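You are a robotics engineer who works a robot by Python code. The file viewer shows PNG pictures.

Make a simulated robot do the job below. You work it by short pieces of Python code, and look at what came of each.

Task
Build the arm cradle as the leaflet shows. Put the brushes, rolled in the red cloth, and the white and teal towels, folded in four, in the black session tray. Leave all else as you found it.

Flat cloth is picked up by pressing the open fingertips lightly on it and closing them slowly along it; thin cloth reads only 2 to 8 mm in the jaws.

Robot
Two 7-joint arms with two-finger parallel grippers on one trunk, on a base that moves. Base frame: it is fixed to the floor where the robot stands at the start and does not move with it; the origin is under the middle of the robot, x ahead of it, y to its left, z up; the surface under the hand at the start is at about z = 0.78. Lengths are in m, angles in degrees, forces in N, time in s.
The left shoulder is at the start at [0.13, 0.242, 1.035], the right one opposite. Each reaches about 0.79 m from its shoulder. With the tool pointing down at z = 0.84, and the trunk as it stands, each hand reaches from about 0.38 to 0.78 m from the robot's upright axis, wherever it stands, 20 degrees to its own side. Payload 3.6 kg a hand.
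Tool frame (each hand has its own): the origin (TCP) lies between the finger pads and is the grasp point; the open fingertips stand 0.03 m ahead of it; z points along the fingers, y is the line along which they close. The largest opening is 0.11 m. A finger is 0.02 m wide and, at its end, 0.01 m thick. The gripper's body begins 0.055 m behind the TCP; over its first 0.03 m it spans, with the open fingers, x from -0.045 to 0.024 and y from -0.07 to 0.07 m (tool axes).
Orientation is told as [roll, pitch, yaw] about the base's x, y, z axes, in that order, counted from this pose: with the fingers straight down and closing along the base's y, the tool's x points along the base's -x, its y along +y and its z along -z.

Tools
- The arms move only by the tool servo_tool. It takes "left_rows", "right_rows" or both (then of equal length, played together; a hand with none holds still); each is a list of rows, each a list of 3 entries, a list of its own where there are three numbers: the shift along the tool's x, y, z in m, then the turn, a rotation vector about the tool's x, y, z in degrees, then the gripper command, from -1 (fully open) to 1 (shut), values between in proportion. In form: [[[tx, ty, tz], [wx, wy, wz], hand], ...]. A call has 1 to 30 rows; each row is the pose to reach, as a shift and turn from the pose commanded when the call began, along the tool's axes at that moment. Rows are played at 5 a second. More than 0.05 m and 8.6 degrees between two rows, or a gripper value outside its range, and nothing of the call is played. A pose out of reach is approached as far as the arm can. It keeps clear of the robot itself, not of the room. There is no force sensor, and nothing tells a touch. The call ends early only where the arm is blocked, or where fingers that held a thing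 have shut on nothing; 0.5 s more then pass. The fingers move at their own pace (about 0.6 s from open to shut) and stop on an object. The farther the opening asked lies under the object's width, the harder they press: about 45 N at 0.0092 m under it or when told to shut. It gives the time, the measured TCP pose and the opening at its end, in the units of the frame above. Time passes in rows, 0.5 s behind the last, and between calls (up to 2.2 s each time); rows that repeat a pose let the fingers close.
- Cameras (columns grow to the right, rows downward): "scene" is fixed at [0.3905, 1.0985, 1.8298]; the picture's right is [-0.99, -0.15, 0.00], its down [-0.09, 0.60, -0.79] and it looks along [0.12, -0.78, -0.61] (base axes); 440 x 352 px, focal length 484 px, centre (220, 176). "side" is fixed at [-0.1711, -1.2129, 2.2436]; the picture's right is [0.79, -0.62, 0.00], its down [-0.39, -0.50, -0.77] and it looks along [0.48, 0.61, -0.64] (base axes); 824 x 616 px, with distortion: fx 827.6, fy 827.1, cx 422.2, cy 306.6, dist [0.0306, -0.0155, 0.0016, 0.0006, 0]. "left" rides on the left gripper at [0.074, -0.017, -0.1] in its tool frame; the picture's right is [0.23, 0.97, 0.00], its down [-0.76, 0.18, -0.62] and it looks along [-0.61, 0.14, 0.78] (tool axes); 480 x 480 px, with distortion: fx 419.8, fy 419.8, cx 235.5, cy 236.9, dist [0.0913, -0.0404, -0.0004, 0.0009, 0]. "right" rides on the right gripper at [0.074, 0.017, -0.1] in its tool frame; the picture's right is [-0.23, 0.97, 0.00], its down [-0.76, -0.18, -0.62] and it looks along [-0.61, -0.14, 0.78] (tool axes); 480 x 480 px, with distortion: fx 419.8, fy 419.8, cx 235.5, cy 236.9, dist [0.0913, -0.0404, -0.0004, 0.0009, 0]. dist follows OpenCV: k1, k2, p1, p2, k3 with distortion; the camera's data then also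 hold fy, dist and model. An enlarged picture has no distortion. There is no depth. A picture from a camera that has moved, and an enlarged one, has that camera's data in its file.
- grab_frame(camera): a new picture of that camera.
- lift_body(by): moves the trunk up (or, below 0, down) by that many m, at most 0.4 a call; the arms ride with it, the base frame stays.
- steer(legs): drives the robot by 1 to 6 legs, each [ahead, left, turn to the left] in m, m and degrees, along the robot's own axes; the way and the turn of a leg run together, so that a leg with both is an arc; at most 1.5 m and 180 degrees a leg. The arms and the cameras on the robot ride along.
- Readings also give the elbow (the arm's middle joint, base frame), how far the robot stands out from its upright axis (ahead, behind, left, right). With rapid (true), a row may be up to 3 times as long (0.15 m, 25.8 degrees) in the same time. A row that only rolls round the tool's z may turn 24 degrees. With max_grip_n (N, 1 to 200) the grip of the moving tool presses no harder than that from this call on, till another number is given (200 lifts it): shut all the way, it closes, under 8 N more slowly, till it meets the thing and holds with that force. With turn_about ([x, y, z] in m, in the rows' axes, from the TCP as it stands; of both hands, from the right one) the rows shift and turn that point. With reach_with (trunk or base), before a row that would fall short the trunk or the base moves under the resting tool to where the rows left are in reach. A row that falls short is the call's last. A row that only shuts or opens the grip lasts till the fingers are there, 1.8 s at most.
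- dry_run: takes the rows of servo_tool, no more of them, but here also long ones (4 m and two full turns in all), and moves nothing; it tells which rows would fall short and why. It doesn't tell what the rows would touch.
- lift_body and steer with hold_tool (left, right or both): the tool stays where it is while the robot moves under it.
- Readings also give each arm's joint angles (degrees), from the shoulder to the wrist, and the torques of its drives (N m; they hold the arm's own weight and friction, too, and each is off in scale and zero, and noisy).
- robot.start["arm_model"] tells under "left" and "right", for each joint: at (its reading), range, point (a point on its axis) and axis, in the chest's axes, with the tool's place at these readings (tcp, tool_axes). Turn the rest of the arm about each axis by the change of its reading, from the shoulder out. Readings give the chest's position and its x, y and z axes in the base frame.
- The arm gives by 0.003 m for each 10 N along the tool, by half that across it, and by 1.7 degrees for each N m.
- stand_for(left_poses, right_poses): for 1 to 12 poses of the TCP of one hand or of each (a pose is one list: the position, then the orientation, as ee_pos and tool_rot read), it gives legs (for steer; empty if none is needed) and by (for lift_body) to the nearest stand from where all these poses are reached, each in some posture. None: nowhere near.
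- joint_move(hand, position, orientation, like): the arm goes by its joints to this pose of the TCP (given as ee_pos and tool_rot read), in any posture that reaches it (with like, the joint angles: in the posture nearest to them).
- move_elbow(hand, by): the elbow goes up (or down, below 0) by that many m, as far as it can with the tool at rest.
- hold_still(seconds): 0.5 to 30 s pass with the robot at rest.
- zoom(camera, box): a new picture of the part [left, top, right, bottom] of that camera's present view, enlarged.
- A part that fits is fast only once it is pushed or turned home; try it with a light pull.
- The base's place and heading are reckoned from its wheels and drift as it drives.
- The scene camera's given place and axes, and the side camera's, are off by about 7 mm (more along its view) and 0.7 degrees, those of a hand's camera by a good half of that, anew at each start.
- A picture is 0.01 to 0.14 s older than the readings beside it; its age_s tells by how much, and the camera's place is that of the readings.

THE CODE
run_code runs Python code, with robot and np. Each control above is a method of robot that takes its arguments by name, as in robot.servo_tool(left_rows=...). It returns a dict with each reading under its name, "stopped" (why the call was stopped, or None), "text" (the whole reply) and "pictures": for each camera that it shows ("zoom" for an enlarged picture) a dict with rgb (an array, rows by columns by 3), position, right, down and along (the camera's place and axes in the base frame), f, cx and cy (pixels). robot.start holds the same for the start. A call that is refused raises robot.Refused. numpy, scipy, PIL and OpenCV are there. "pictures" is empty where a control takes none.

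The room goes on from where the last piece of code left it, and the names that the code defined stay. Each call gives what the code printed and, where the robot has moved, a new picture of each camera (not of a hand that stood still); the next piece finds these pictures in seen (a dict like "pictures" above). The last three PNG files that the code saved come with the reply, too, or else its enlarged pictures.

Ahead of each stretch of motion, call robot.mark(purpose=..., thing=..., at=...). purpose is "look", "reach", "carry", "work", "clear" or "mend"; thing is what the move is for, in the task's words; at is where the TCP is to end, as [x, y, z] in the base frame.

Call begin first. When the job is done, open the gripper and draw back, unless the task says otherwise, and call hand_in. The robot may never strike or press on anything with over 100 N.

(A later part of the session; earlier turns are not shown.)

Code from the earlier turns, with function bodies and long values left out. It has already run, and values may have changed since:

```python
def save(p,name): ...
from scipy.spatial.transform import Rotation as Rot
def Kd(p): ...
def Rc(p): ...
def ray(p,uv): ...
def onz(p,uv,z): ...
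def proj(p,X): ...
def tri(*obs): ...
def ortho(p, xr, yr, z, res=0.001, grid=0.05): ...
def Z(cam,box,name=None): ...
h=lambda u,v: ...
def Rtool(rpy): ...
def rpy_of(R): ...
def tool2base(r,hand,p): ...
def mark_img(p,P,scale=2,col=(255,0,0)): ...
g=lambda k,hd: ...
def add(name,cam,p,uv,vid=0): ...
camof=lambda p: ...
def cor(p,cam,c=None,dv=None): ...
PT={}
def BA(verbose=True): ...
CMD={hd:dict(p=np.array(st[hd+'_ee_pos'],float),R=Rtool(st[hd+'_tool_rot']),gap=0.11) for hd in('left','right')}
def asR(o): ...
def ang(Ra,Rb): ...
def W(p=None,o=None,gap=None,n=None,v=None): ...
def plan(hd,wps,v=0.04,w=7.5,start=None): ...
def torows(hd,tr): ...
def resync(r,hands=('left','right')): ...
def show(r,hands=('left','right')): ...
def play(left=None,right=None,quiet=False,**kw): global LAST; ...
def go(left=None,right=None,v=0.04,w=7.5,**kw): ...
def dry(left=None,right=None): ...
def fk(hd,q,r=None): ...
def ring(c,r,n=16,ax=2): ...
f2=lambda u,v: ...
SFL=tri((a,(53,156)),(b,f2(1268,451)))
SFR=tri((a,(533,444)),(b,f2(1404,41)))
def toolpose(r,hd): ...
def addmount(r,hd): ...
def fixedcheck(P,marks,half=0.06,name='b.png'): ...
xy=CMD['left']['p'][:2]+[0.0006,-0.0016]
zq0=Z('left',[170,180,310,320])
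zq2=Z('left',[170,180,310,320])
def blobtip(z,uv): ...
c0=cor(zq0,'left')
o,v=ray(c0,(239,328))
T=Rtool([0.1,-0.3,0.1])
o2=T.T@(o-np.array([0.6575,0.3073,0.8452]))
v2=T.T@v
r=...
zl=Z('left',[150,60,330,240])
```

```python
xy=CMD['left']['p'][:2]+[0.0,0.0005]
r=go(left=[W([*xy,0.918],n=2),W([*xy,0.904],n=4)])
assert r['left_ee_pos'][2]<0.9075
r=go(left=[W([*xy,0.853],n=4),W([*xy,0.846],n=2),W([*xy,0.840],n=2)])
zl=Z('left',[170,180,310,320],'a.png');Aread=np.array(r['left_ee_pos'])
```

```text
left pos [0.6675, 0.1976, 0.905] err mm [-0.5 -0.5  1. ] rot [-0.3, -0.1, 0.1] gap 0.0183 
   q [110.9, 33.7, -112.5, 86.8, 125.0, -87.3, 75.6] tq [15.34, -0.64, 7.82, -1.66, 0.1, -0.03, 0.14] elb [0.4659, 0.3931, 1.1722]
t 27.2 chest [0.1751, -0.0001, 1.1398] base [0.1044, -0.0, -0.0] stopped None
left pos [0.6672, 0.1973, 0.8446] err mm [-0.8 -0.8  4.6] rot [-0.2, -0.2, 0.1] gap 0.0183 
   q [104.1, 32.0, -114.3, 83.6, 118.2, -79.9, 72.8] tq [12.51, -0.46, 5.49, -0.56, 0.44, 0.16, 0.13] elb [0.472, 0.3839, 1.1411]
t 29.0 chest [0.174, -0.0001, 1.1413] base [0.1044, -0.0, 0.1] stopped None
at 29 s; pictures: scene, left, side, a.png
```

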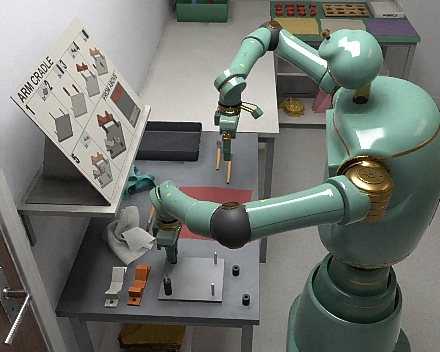

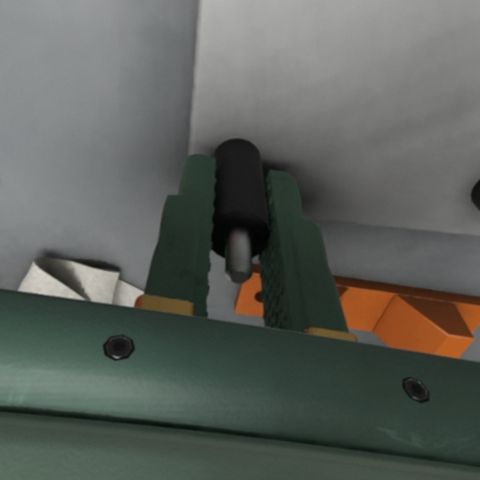

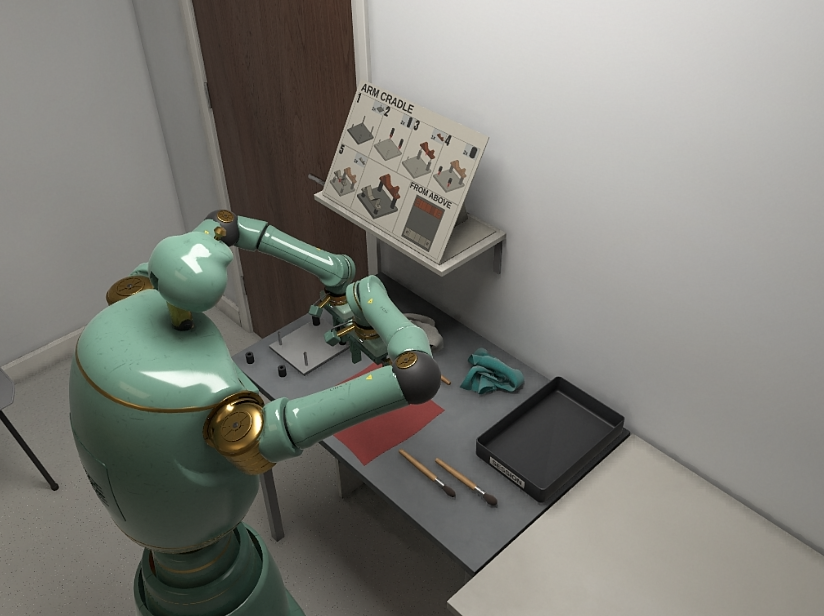

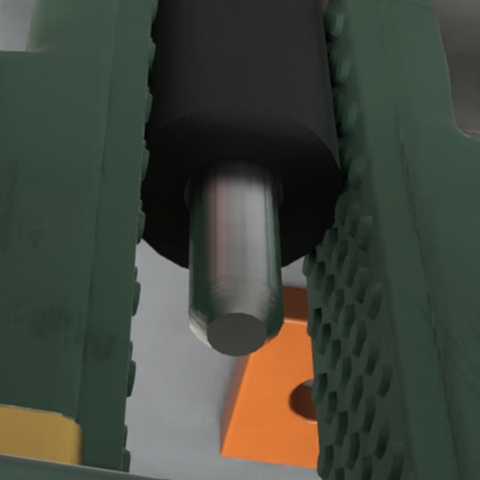

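```python
SH0=SFL[0].copy();SH1=SFR[0].copy();shv=(SH1-SH0)[:2];shL=np.linalg.norm(shv);shv/=shL;shu=np.array([-shv[1],shv[0]])
def dshelf(P):
    P=np.atleast_2d(P);a=(P[:,:2]-SH0[:2])@shv;b=(P[:,:2]-SH0[:2])@shu
    da=np.maximum(0,np.maximum(-a,a-shL));db=np.maximum(0,-b);dz=np.maximum(0,1.119-P[:,2])
    return np.sqrt(da**2+db**2+dz**2)
def clear(hd,tr):
    m=[]
    for p,R,g in tr:
        w=p-0.19*R[:,2];cam=p+R@np.array([0.085,0.017*(1 if hd=='right' else -1),-0.115])
        body=p+np.array([[x,y,z] for x in(-.045,.024) for y in(-.07,.07) for z in(-.055,-.11)])@R.T
        m.append(min(dshelf(w)[0]-0.052,dshelf(cam)[0]-0.025,dshelf(body).min()))
    return np.round(m,3)
xy=CMD['left']['p'][:2].copy()
w1=[W([*xy,0.843],n=1),W([*xy,0.844],gap=0.038,n=1),W([*xy,0.845],n=1),W([*xy,0.875],n=1),W([xy[0],xy[1]+.002,0.902],[0,0,-4],n=1)]
w2=[W([0.668,0.245,0.905],[0,0,-60],gap=0.046,n=3),W([0.69,0.265,0.877],[0,0,-87.8],n=2),W([0.725,0.295,0.858],n=2),W([0.7415,0.314,0.852],n=2)]
tr=plan('left',w1+w2);print(clear('left',tr));dry(left=w1+w2)
robot.mark(purpose='clear',thing='second long spacer',at=[0.668,0.2,0.902])
go(left=w1,quiet=True)
robot.mark(purpose='reach',thing='orange saddle',at=[0.7415,0.314,0.816])
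r=go(left=w2)
zl=Z('left',[60,20,420,380]);save(mark_img(cor(zl,'left'),np.vstack([PT[k]+[0,0,0.003] for k in('OhL','OhR','WhL','WhR','OhornL','Onr')])),'a.png')
```

```text
[0.065 0.064 0.063 0.043 0.031 0.029 0.028 0.026 0.021 0.02  0.017 0.02
 0.022 0.025]
every row is in reach
Traceback (most recent call last):
  File "code28", line 21, in <module>
    r=go(left=w2)
  File "code9", line 45, in go
    return play(plan('left',left,v,w) if left else None,plan('right',right,v,w) if right else None,**kw)
  File "code9", line 37, in play
    r=robot.servo_tool(**{hd+'_rows':torows(hd,t[i:i+sz]) for hd,t in T.items()},**kw); LAST=r
Refused: row 1 steps farther than a row can; nothing moved
at 30 s; pictures: scene, left, side
```

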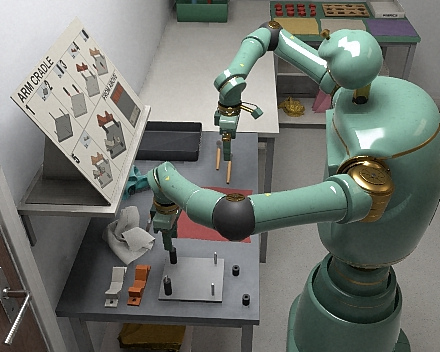

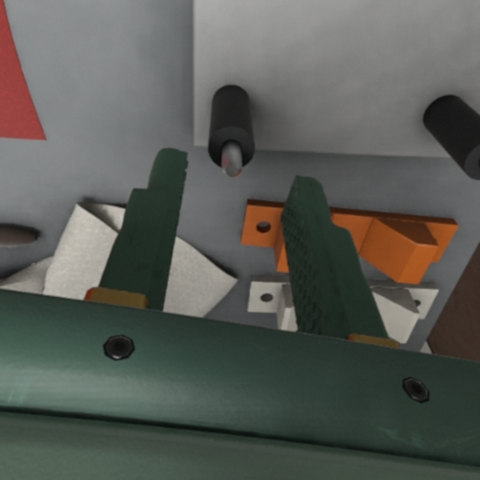

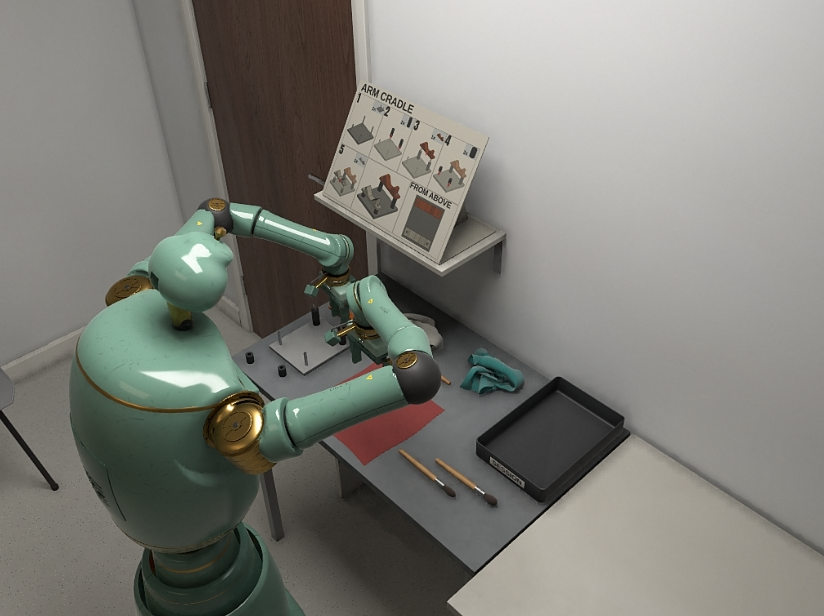

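```python
def plan(hd,wps,v=0.04,w=8.0,start=None,lim=(0.049,8.4)):
    c=start or CMD[hd]; p,R,g=c['p'].copy(),c['R'].copy(),c['gap']; out=[]
    for i,wp in enumerate(wps):
        p2=p if wp['p'] is None else np.array(wp['p'],float); R2=R if wp['o'] is None else asR(wp['o']); g2=g if wp['gap'] is None else wp['gap']
        d,a=np.linalg.norm(p2-p),ang(R,R2)
        n=wp['n'] or max(1,int(np.ceil(max(d/(wp['v'] or v),a/w)-1e-6)))
        if v<1: n=max(n,int(np.ceil(max(d/lim[0],a/lim[1]))))
        rv=Rot.from_matrix(R.T@R2).as_rotvec()
        for k in range(1,n+1):
            s=k/n; out.append((p+(p2-p)*s,R@Rot.from_rotvec(rv*s).as_matrix(),g+(g2-g)*s))
        p,R,g=p2,R2,g2
    return out
w2=[W([0.668,0.245,0.905],[0,0,-52],gap=0.046),W([0.69,0.265,0.877],[0,0,-76]),W([0.725,0.295,0.858],[0,0,-87.8]),W([0.7415,0.314,0.852],n=2)]
print(clear('left',plan('left',w2)))
r=go(left=w2)
zl=Z('left',[60,20,420,380]);save(mark_img(cor(zl,'left'),np.vstack([PT[k]+[0,0,0.003] for k in('OhL','OhR','WhL','WhR','OhornL','Onr')])),'a.png')
```

```text
[0.03  0.029 0.028 0.028 0.027 0.026 0.022 0.02  0.02  0.017 0.02  0.022
 0.025]
left pos [0.7404, 0.3136, 0.8534] err mm [-1.1 -0.4  1.4] rot [-0.2, 0.0, -87.9] gap 0.0444 
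   q [93.5, 33.5, -94.6, 54.8, 118.6, -95.0, -37.9] tq [16.4, 0.77, 6.36, -0.75, -0.01, 0.02, 0.17] elb [0.4669, 0.3899, 1.0979]
t 33.9 chest [0.1747, -0.0001, 1.1408] base [0.1045, -0.0, -0.0] stopped None
at 34 s; pictures: scene, left, side, a.png
```

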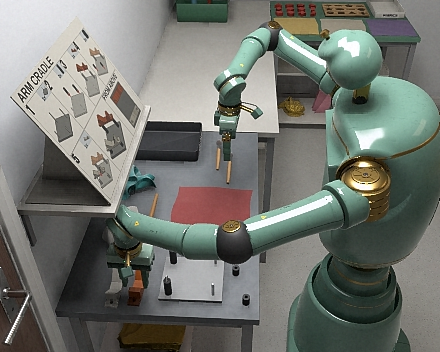

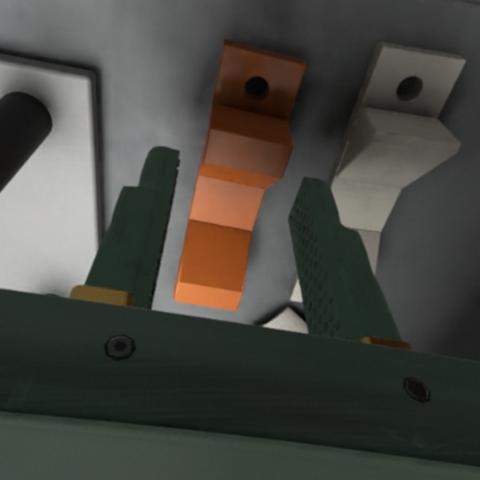

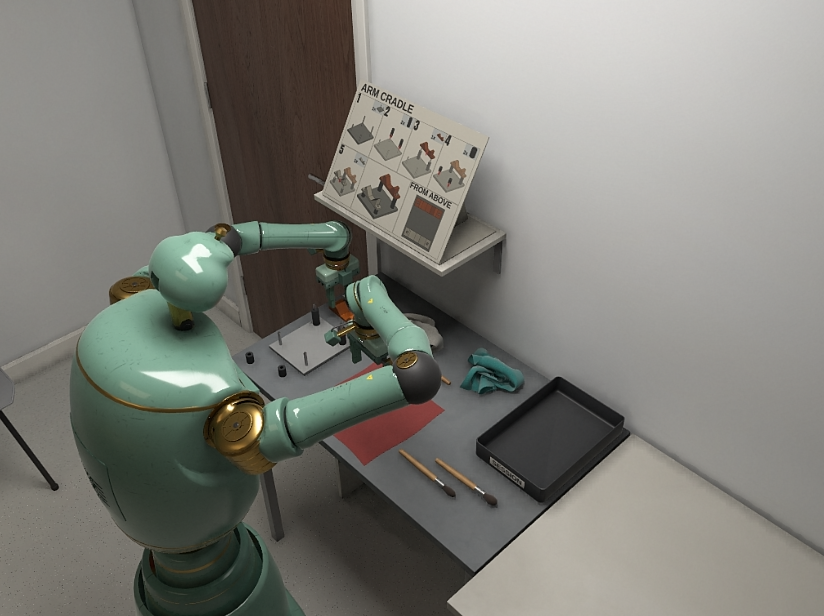

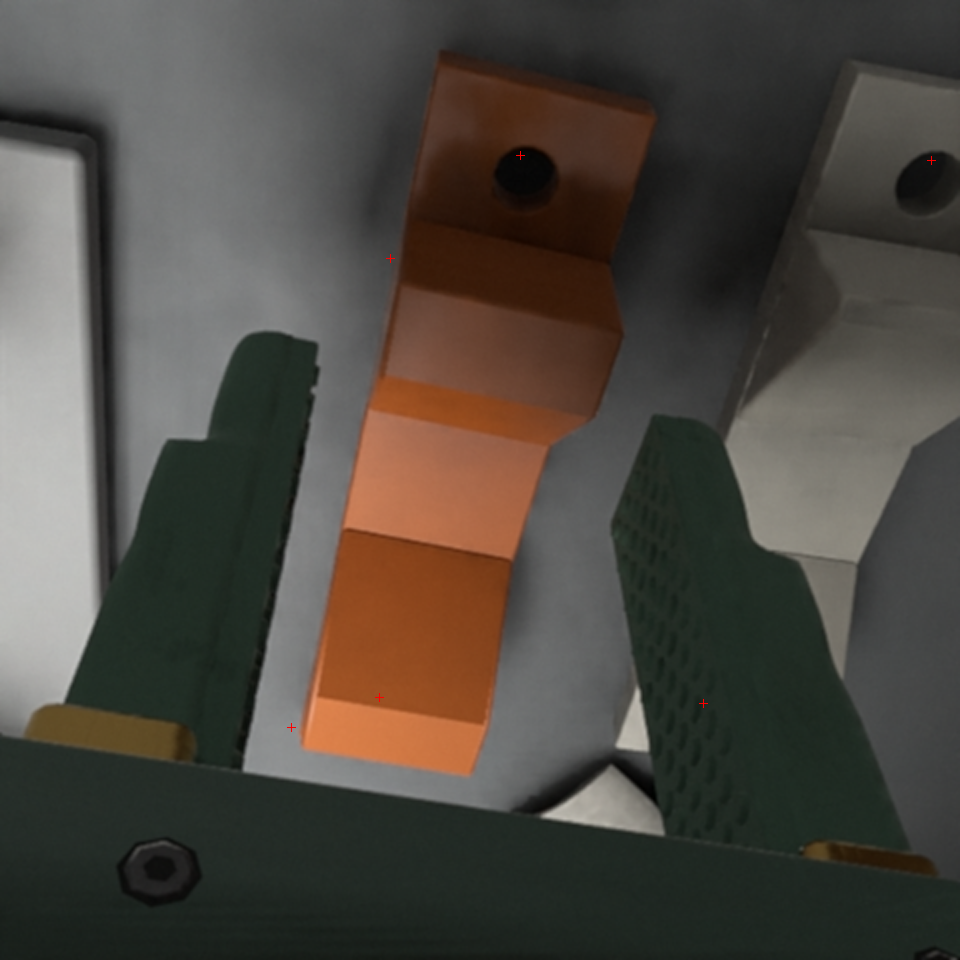

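```python
c=cor(zl,'left');dz=0.003
hole=onz(c,h(524,177),0.7879+dz);e=[onz(c,h(*u),0.7879+dz) for u in((441,65),(654,117),(344,529),(511,560))]
print(hole,np.round(e,4));ax=(e[0]+e[1])/2-(e[2]+e[3])/2;yawO=np.degrees(np.arctan2(-ax[0],ax[1]));print(yawO)
u=ax/np.linalg.norm(ax);g=hole-0.027*u+[0.0009,0.0004,0]
r=go(left=[W([g[0],g[1],0.835],[0,0,-90+yawO],gap=0.044,n=2),W([g[0],g[1],0.817],n=2),W(gap=0.0,n=1),W(n=2)],max_grip_n=35)
zl=Z('left',[130,20,400,290]);save(mark_img(cor(zl,'left'),np.vstack([hole])),'a.png')
```

```text
[0.74133339 0.33958928 0.7909    ] [[0.7259 0.3512 0.7909]
 [0.7565 0.3525 0.7909]
 [0.7288 0.2712 0.7909]
 [0.7597 0.2724 0.7909]]
2.1963899022697
left pos [0.7429, 0.3118, 0.8185] err mm [-0.4 -1.2  1.5] rot [0.1, 0.1, -87.8] gap 0.0316 
   q [89.5, 31.2, -93.9, 50.5, 115.3, -90.7, -41.1] tq [16.93, 0.86, 6.08, -0.56, 0.03, -0.03, 0.12] elb [0.4688, 0.379, 1.0789]
t 36.2 chest [0.1747, -0.0, 1.1408] base [0.1045, -0.0, -0.0] stopped None
at 36 s; pictures: scene, left, side, a.png
```

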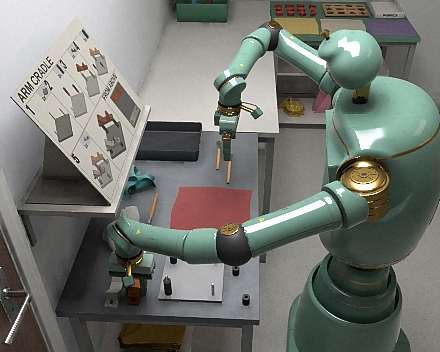

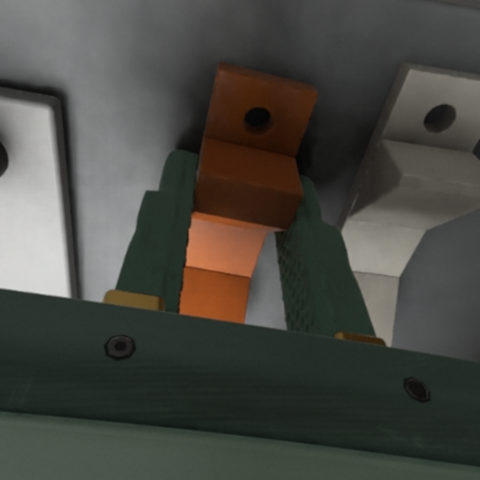

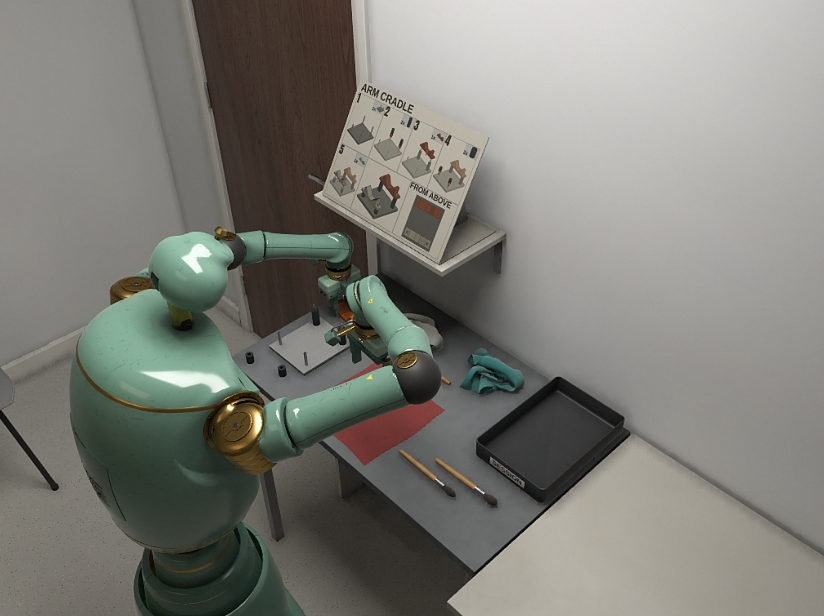

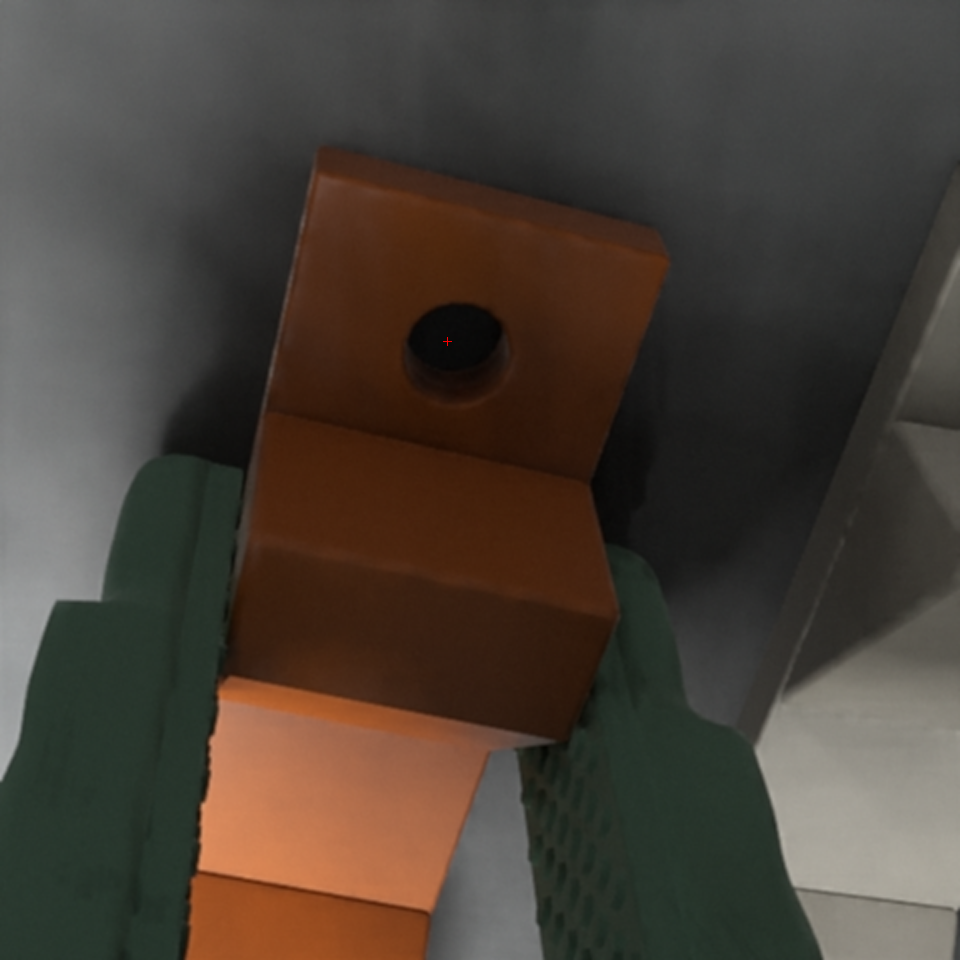

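```python
def intool(z,hd,r,uv,tz):
    o,v=ray(cor(z,hd),uv);T=toolpose(r,hd);o2=T['R'].T@(o-T['pos']);v2=T['R'].T@v;return o2+v2*(tz-o2[2])/v2[2]
for tz in(0.026,0.028,0.030):
    e=[intool(zl,'left',r,h(*u),tz) for u in((316,172),(668,262),(270,411),(592,481),(199,871),(430,911),(457,355))]
    print(tz,np.round(e,4)[:,:2].tolist(),np.linalg.norm(e[0]-e[1]),np.linalg.norm(e[2]-e[3]))
Bread=np.array([0.6574,0.3071]);d=Bread-Aread[:2];yawP=np.degrees(np.arctan2(-d[0],d[1]));print(yawP,np.linalg.norm(d))
hO=intool(zl,'left',r,h(457,355),0.028)
Rg=Rtool([0,0,-90+yawP]);tgt=np.r_[Bread+[0.0006,-0.0008],0]-Rg@np.r_[hO[:2],0]+[0.0005,0.0008,0];print(tgt)
def tiltY(R,a): return Rot.from_euler('y',a,degrees=True).as_matrix()@asR(R)
w=[W([0.742,0.312,0.835],n=2),W([0.728,0.300,0.862],tiltY(Rg,-5),n=1),W([0.705,0.287,0.888],tiltY(Rg,-9),n=1),W([0.690,0.282,0.909],tiltY(Rg,-8),n=1),W([0.672,tgt[1],0.911],tiltY(Rg,-3),n=1),W([tgt[0],tgt[1],0.908],Rg,n=2)]
print(clear('left',plan('left',w)),tiltY(Rg,-9)[:,2])
```

```text
0.026 [[0.04, -0.0152], [0.0396, 0.016], [0.0182, -0.0148], [0.0182, 0.0162], [-0.0391, -0.012], [-0.0392, 0.0154], [0.0274, 0.0005]] 0.03114367962824668 0.03105610715382612
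0.028 [[0.0394, -0.0151], [0.039, 0.0165], [0.0173, -0.0147], [0.0173, 0.0168], [-0.0409, -0.0119], [-0.0411, 0.016], [0.0266, 0.0008]] 0.031625031441188396 0.03153610546037974
0.03 [[0.0388, -0.015], [0.0385, 0.0171], [0.0164, -0.0147], [0.0164, 0.0174], [-0.0427, -0.0117], [-0.0429, 0.0165], [0.0258, 0.0011]] 0.032106383254130115 0.03201610376693335
5.1003163453430345 0.11023647309307386
[0.66008352 0.28056386 0.        ]
[0.051 0.042 0.02  0.024 0.026 0.027 0.028 0.029] [ 0.15643447  0.         -0.98768834]
at 36 s; pictures: none, as the robot has not moved
```

```python
robot.mark(purpose='carry',thing='orange saddle onto the long pins',at=[0.66,0.28,0.881])
r=go(left=w)
Bt=np.r_[Bread+[0.0006,-0.0008],0.8625]
zl=Z('left',[130,0,400,270]);save(mark_img(cor(zl,'left'),np.vstack([Bt,ring(Bt-[0,0,.068],.01),ring(Bt,.0025,8)])),'a.png')
fz=fixedcheck((PT['Btip']+PT['Atip'])/2,np.vstack([PT['Btip'],PT['Atip']]),half=0.1)
```

```text
left pos [0.6594, 0.2801, 0.9102] err mm [-0.7 -0.5  2.2] rot [0.2, -0.1, -85.1] gap 0.0316 
   q [102.8, 47.1, -99.1, 89.5, 121.2, -98.4, -12.8] tq [13.87, -0.41, 8.38, -1.18, 0.13, -0.07, 0.08] elb [0.4269, 0.4509, 1.1391]
t 38.2 chest [0.1747, -0.0, 1.1408] base [0.1044, -0.0, -0.0] stopped None
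at 38 s; pictures: scene, left, side, a.png, b.png
```

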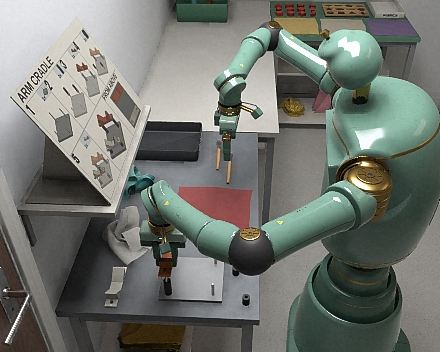

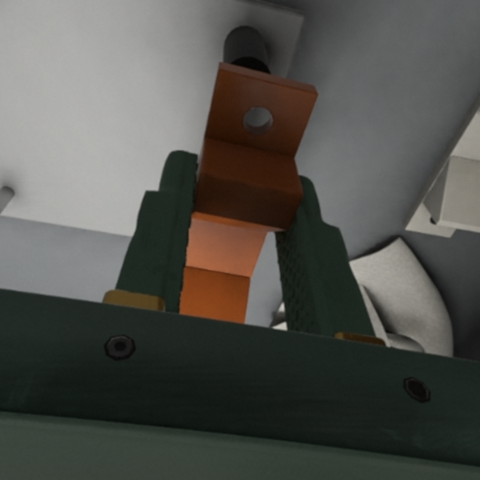

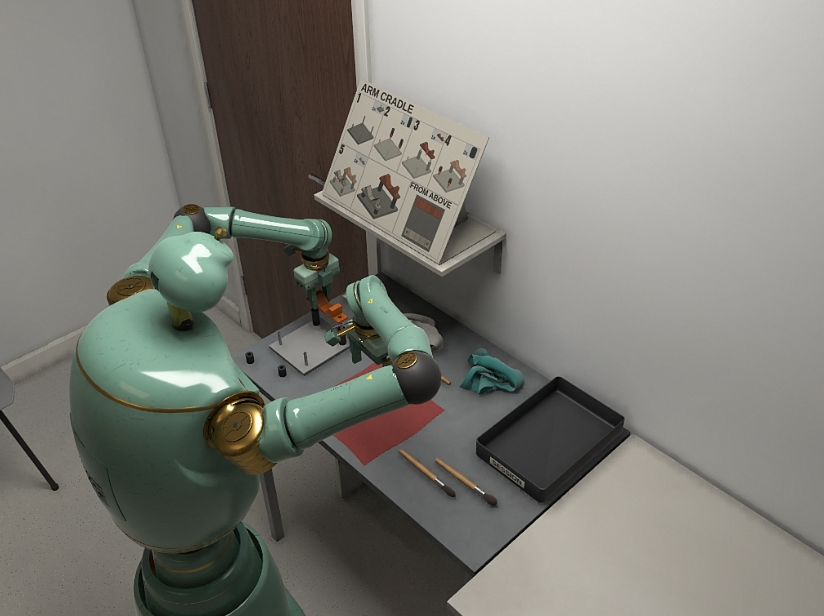

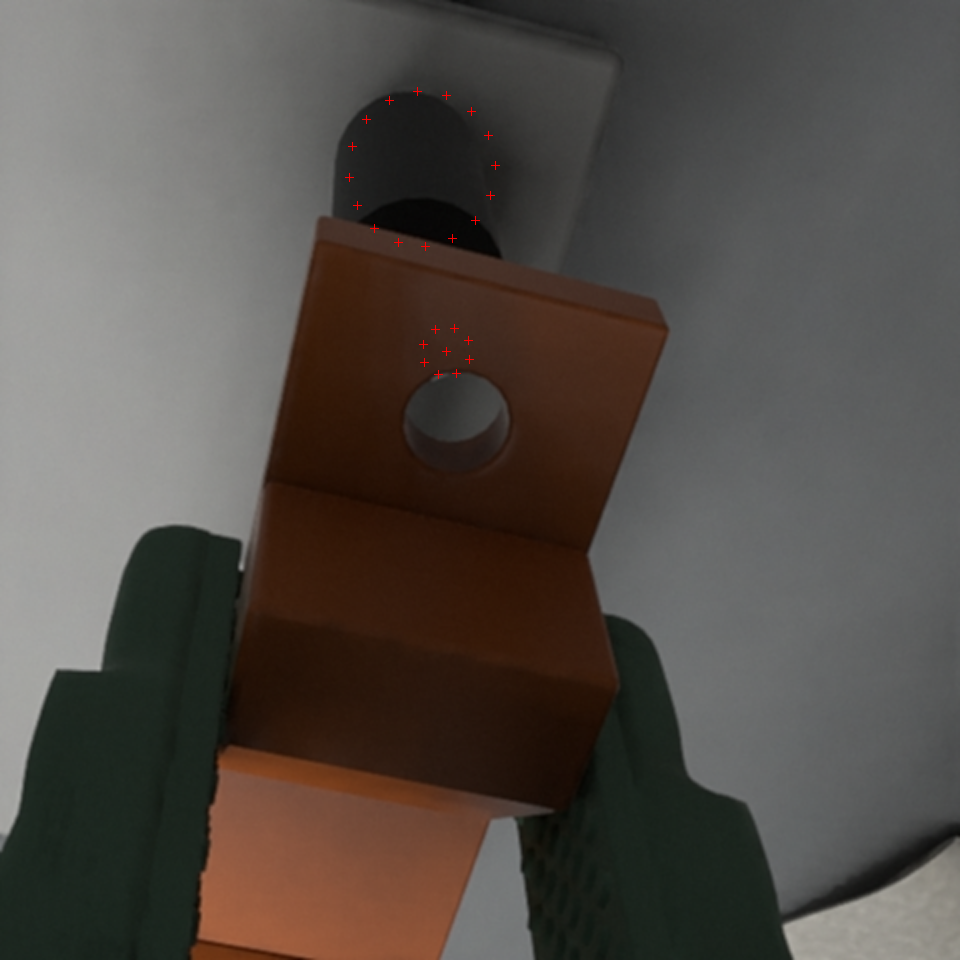

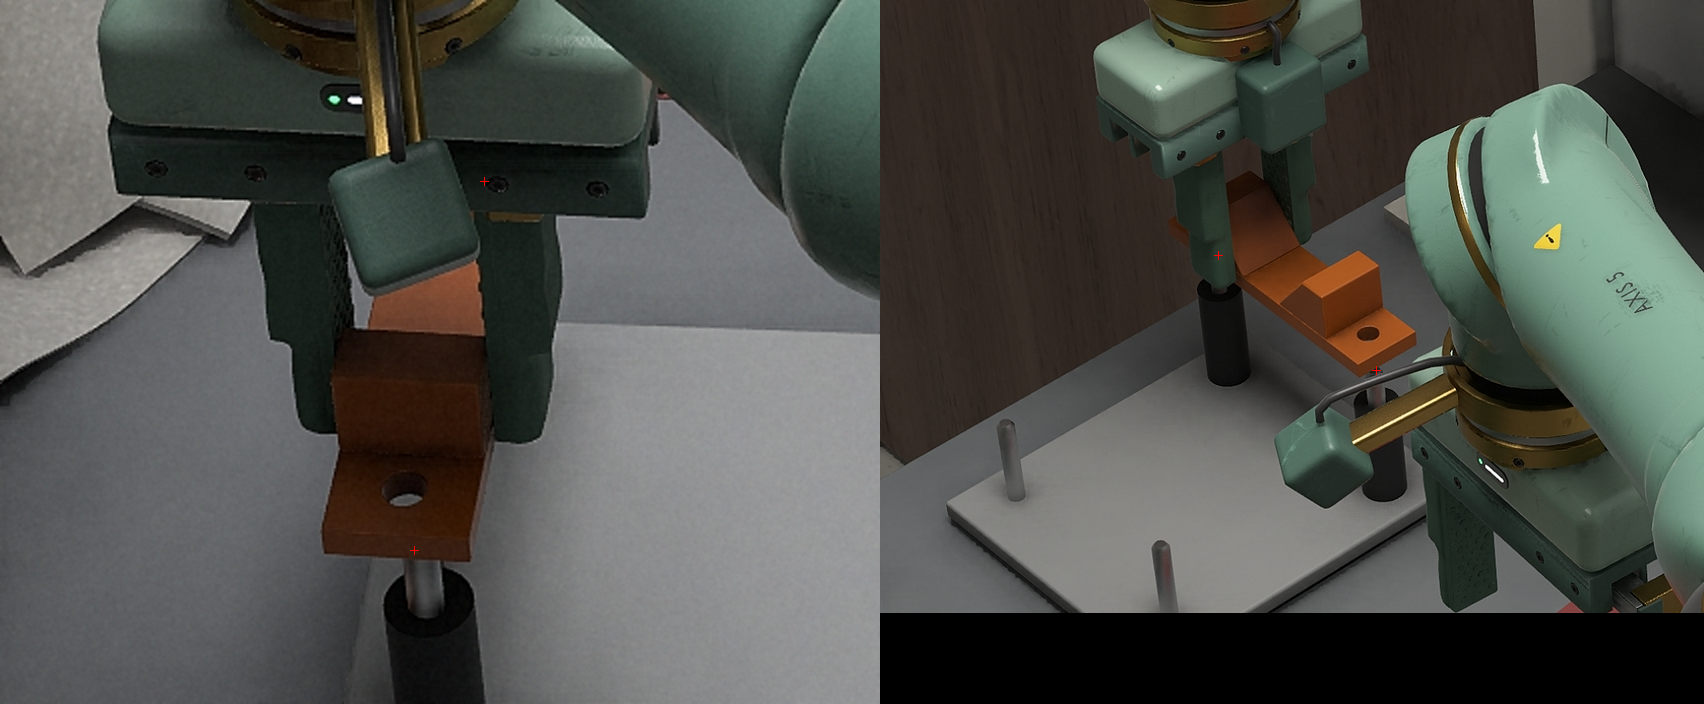

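```python
a,b=cor(fz[0],'scene'),cor(fz[1],'side');c=cor(zl,'left')
zt=r['left_ee_pos'][2]-0.003-0.028
print('scene hole B',onz(a,h(405,489),zt),'pin B',onz(a,h(426,609),0.8417),onz(a,proj(a,PT['Btip'])[0]+[1,-1],0.8597))
print('side hole A',onz(b,(488,334),zt),'pinA',PT['Atip'],'spacer A base',onz(b,(505,487),0.7917),'B',onz(b,(349,372),0.7917))
print('hand: hole',tool2base(r,'left',hO),'spacer base',onz(c,h(408,169),0.7945),'corner',onz(c,h(622,63),0.7945),PT['Pfl']-PT['Bbase'])
```

```text
scene hole B [0.6575933  0.30861835 0.8792    ] pin B [0.65542212 0.30993806 0.8417    ] [0.65664808 0.30822303 0.8597    ]
side hole A [0.66610488 0.20087551 0.8792    ] pinA [0.66732464 0.19887514 0.85968959] spacer A base [0.66633125 0.19915825 0.7917    ] B [0.65546281 0.30899726 0.7917    ]
hand: hole [[0.65801082 0.30660113 0.88215657]] spacer base [0.65616386 0.3059443  0.7945    ] corner [0.6786586  0.32718153 0.7945    ] [ 0.02119163  0.02150148 -0.00018899]
at 38 s; pictures: none, as the robot has not moved
```

```python
Rg2=Rtool([0,0,-90+yawP+0.5]);p=CMD['left']['p']+Rg@hO-Rg2@hO+[-0.0009,-0.0009,0];xy=p[:2]
r=go(left=[W([*xy,0.901],Rg2,n=2),W([*xy,0.890],n=5)])
zl=Z('left',[130,0,400,270],'a.png')
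fz=fixedcheck((PT['Btip']+PT['Atip'])/2,np.vstack([PT['Btip'],PT['Atip']]),half=0.1)
```

```text
left pos [0.6583, 0.2792, 0.8911] err mm [-1.1 -0.5  1.1] rot [0.2, -0.1, -84.5] gap 0.0316 
   q [100.5, 46.8, -99.2, 89.3, 118.7, -96.0, -12.9] tq [14.14, -0.29, 8.13, -0.92, 0.12, -0.11, 0.09] elb [0.428, 0.4503, 1.13]
t 40.1 chest [0.1748, -0.0001, 1.1408] base [0.1045, -0.0, -0.0] stopped None
at 40 s; pictures: scene, left, side, a.png, b.png
```

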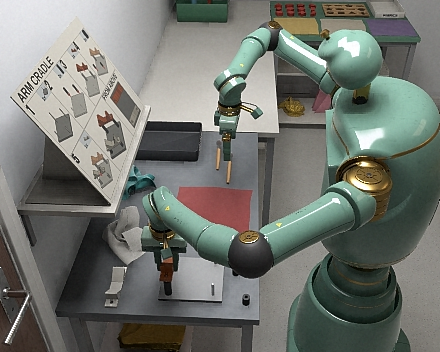

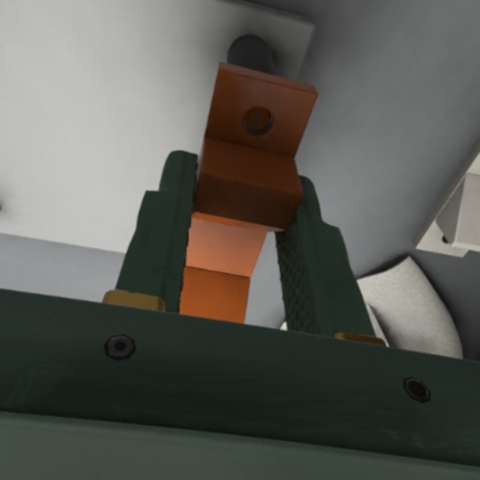

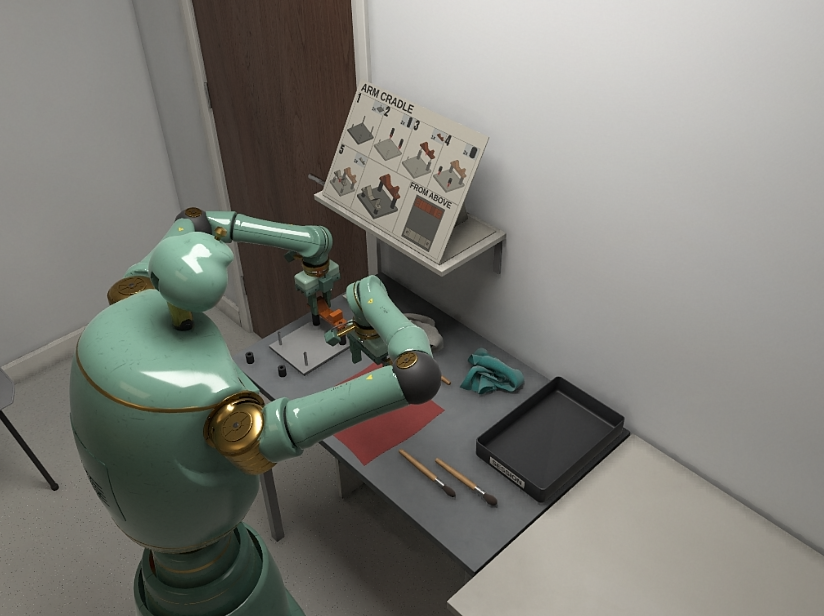

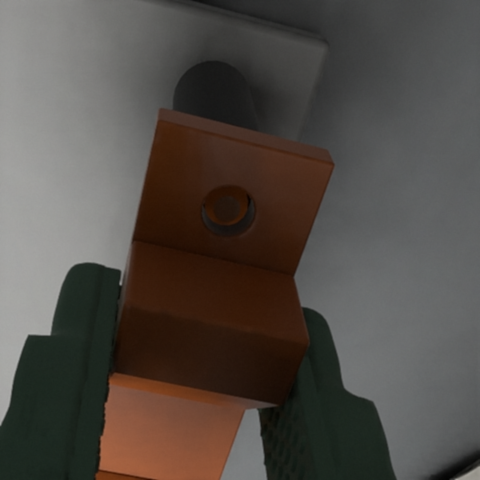

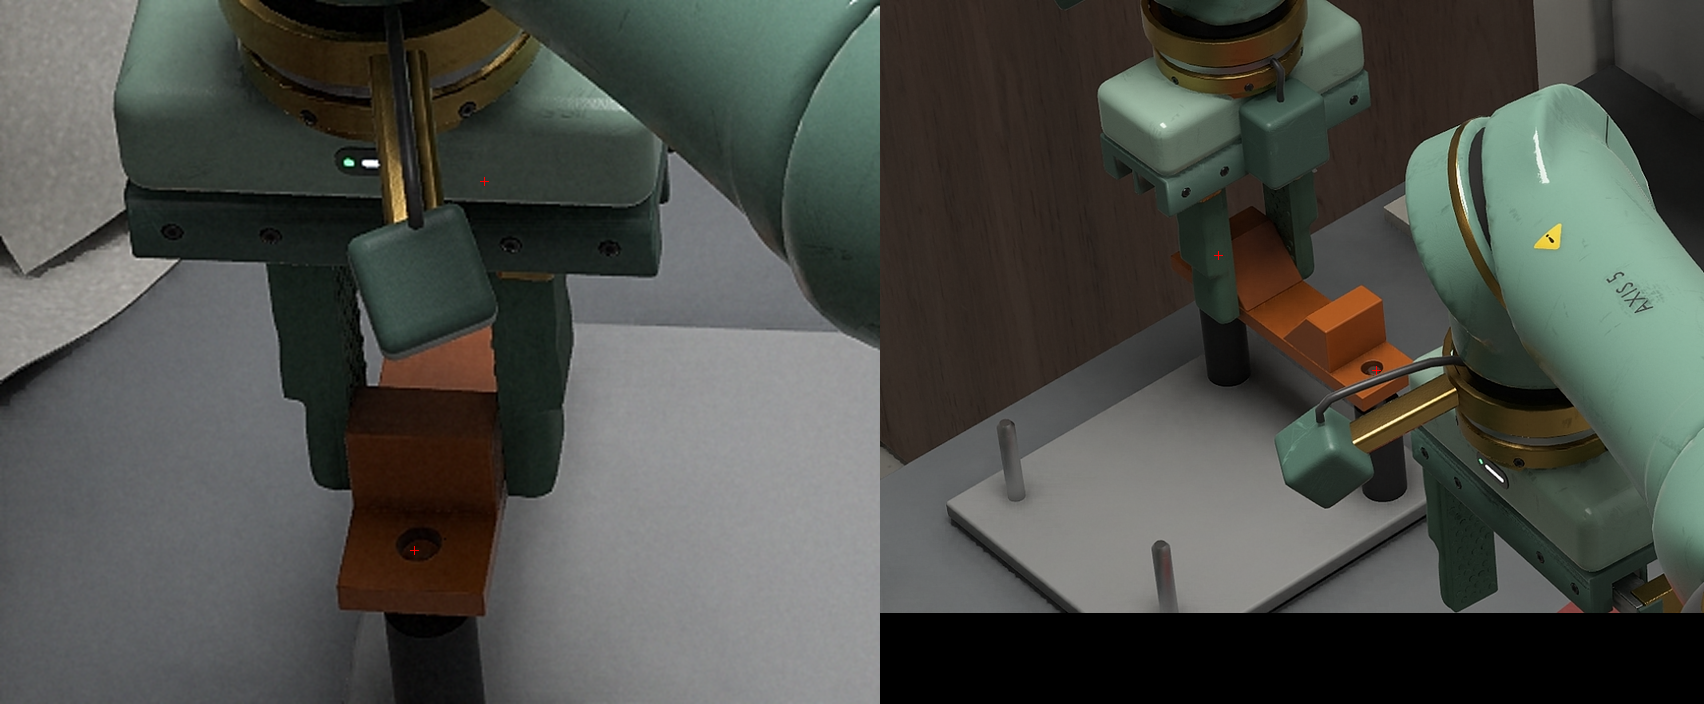

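```python
robot.mark(purpose='work',thing='orange saddle: press home',at=[0.659,0.28,0.879])
r=go(left=[W([*xy,0.880],n=2),W([*xy,0.8725],n=3)])
zq0=Z('left',[130,0,400,270],'a.png')
fz=fixedcheck((PT['Btip']+PT['Atip'])/2,np.vstack([PT['Btip'],PT['Atip']]),half=0.1)
```

```text
left pos [0.6583, 0.2793, 0.8794] err mm [-1.1 -0.4  6.9] rot [0.3, -0.1, -84.4] gap 0.0316 
   q [98.8, 46.4, -99.1, 88.5, 117.1, -94.6, -13.7] tq [9.26, -1.18, 5.09, -0.77, 0.12, 0.21, 0.03] elb [0.4289, 0.448, 1.1239]
t 41.3 chest [0.1738, -0.0001, 1.141] base [0.1044, -0.0, 0.1] stopped None
at 41 s; pictures: scene, left, side, a.png, b.png
```

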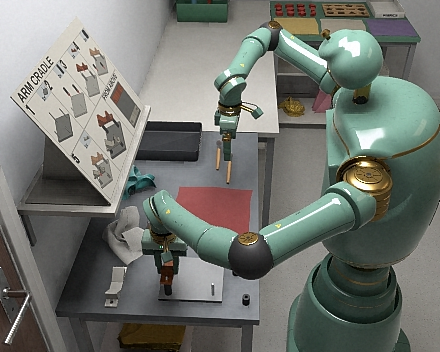

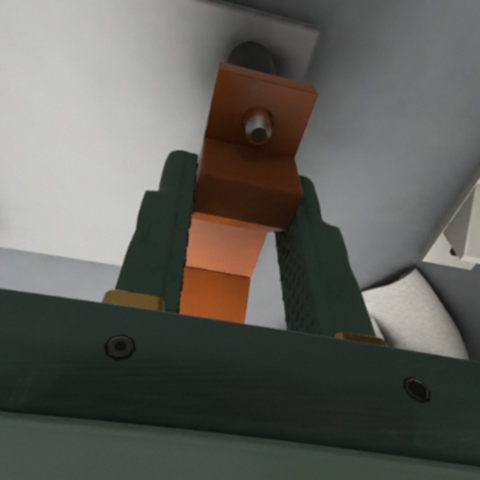

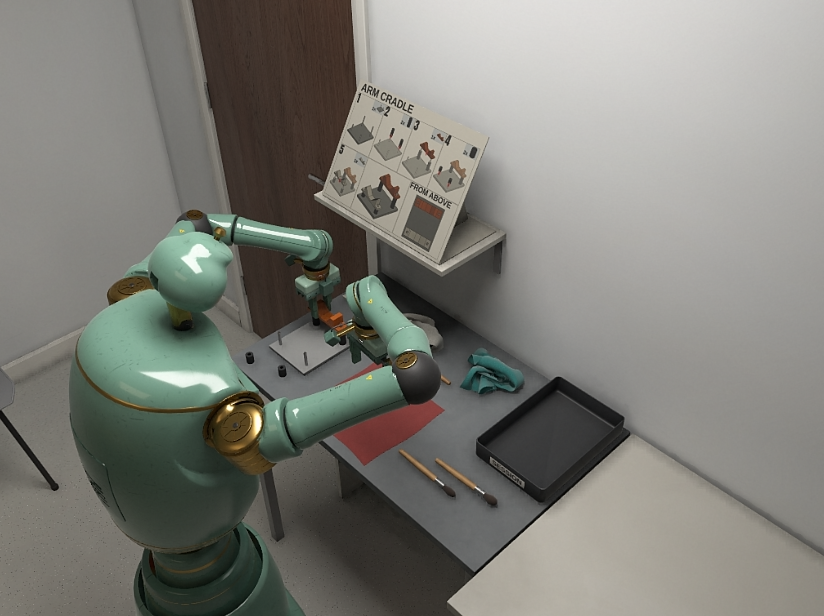

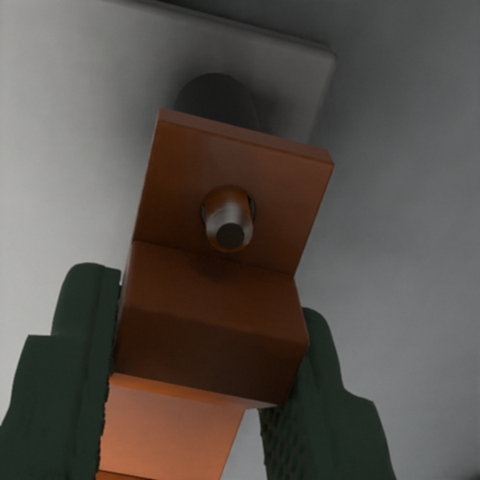

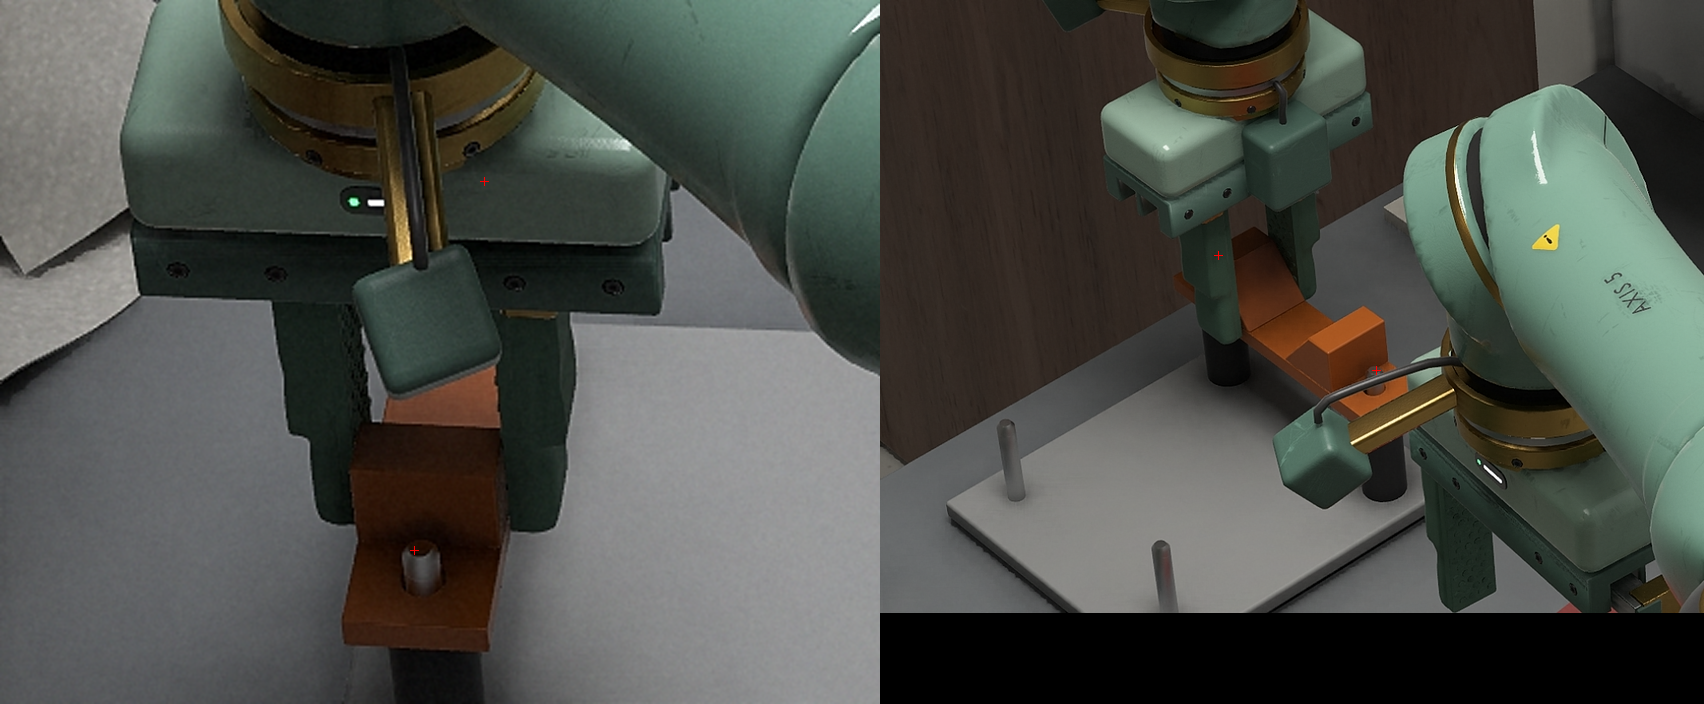

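```python
r=go(left=[W([*xy,0.8675],n=2),W(n=1),W([*xy,0.8808],n=3)])
zq1=Z('left',[130,0,400,270]);save(np.hstack([zq0['rgb'],zq1['rgb']]),'a.png')
```

```text
left pos [0.6586, 0.2791, 0.8823] err mm [-0.8 -0.6  1.5] rot [0.2, 0.0, -84.6] gap 0.0316 
   q [99.2, 46.6, -98.9, 88.9, 117.5, -95.2, -13.4] tq [14.43, 0.53, 7.94, -0.54, 0.04, -0.09, 0.1] elb [0.428, 0.4491, 1.125]
t 43.0 chest [0.1747, -0.0004, 1.1404] base [0.1045, -0.0, -0.0] stopped None
at 43 s; pictures: scene, left, side, a.png
```

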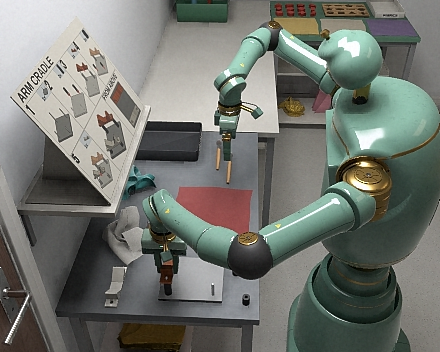

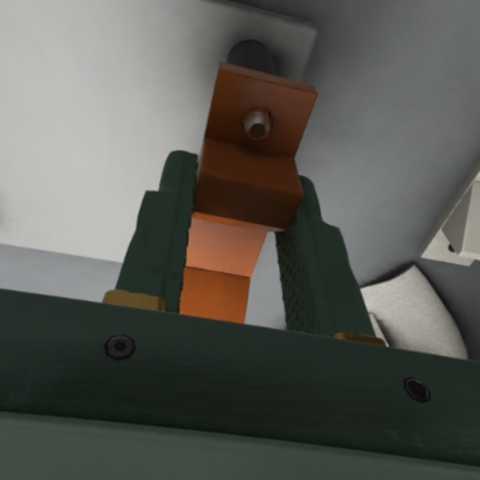

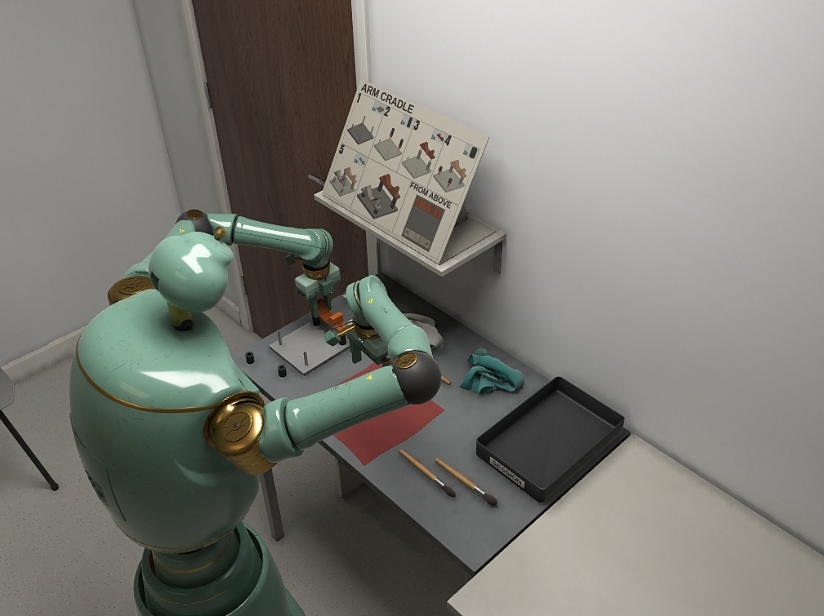

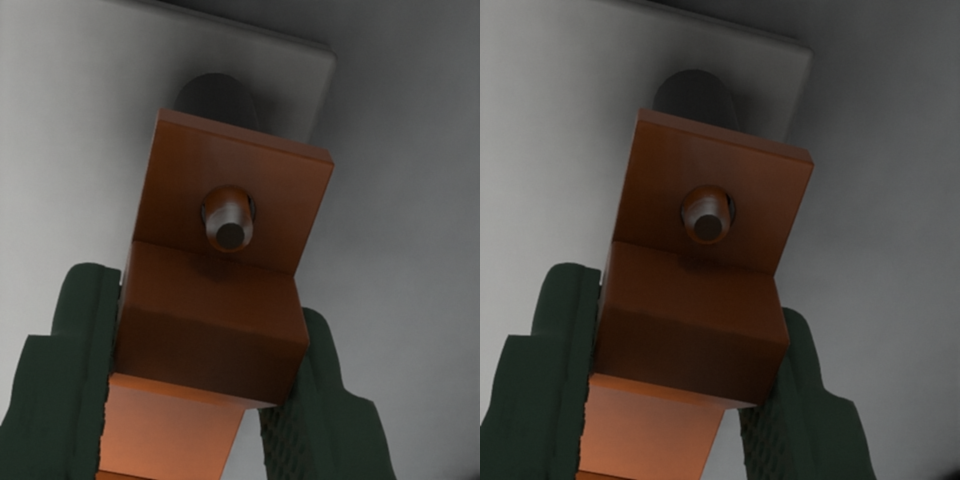

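```python
robot.mark(purpose='clear',thing='orange saddle',at=[0.655,0.28,0.92])
go(left=[W([*xy,0.8765],n=2),W([*xy,0.8775],gap=0.048,n=1),W([*xy,0.879],n=1),W([*xy,0.90],n=1),W([xy[0]-0.004,xy[1],0.92],n=1)],quiet=True)
robot.mark(purpose='reach',thing='first short spacer',at=[0.4497,0.3028,0.8155])
r=go(left=[W([0.55,0.29,0.915],[0,0,-38],gap=0.04),W([0.465,0.301,0.885],[0,0,-4]),W([0.4499,0.303,0.855],[0,0,0],n=2),W([0.4499,0.303,0.8152],n=3),W(gap=0.0,n=1),W(n=2)],max_grip_n=30)
zl=Z('left',[110,120,350,360]);save(mark_img(cor(zl,'left'),np.vstack([tool2base(r,'left',[0,0,0.01]),tool2base(r,'left',ring([0,0,.035],.01))])),'a.png')
```

```text
left pos [0.4492, 0.303, 0.8167] err mm [-0.7  0.   1.5] rot [-0.1, 0.0, -0.3] gap 0.0186 
   q [101.9, 72.1, -120.9, 133.1, 91.6, -80.8, 87.9] tq [7.42, 0.06, 6.03, 0.84, 0.05, 0.01, 0.13] elb [0.3131, 0.531, 1.123]
t 49.9 chest [0.1746, -0.0003, 1.1402] base [0.1045, -0.0, -0.0] stopped None
at 50 s; pictures: scene, left, side, a.png
```

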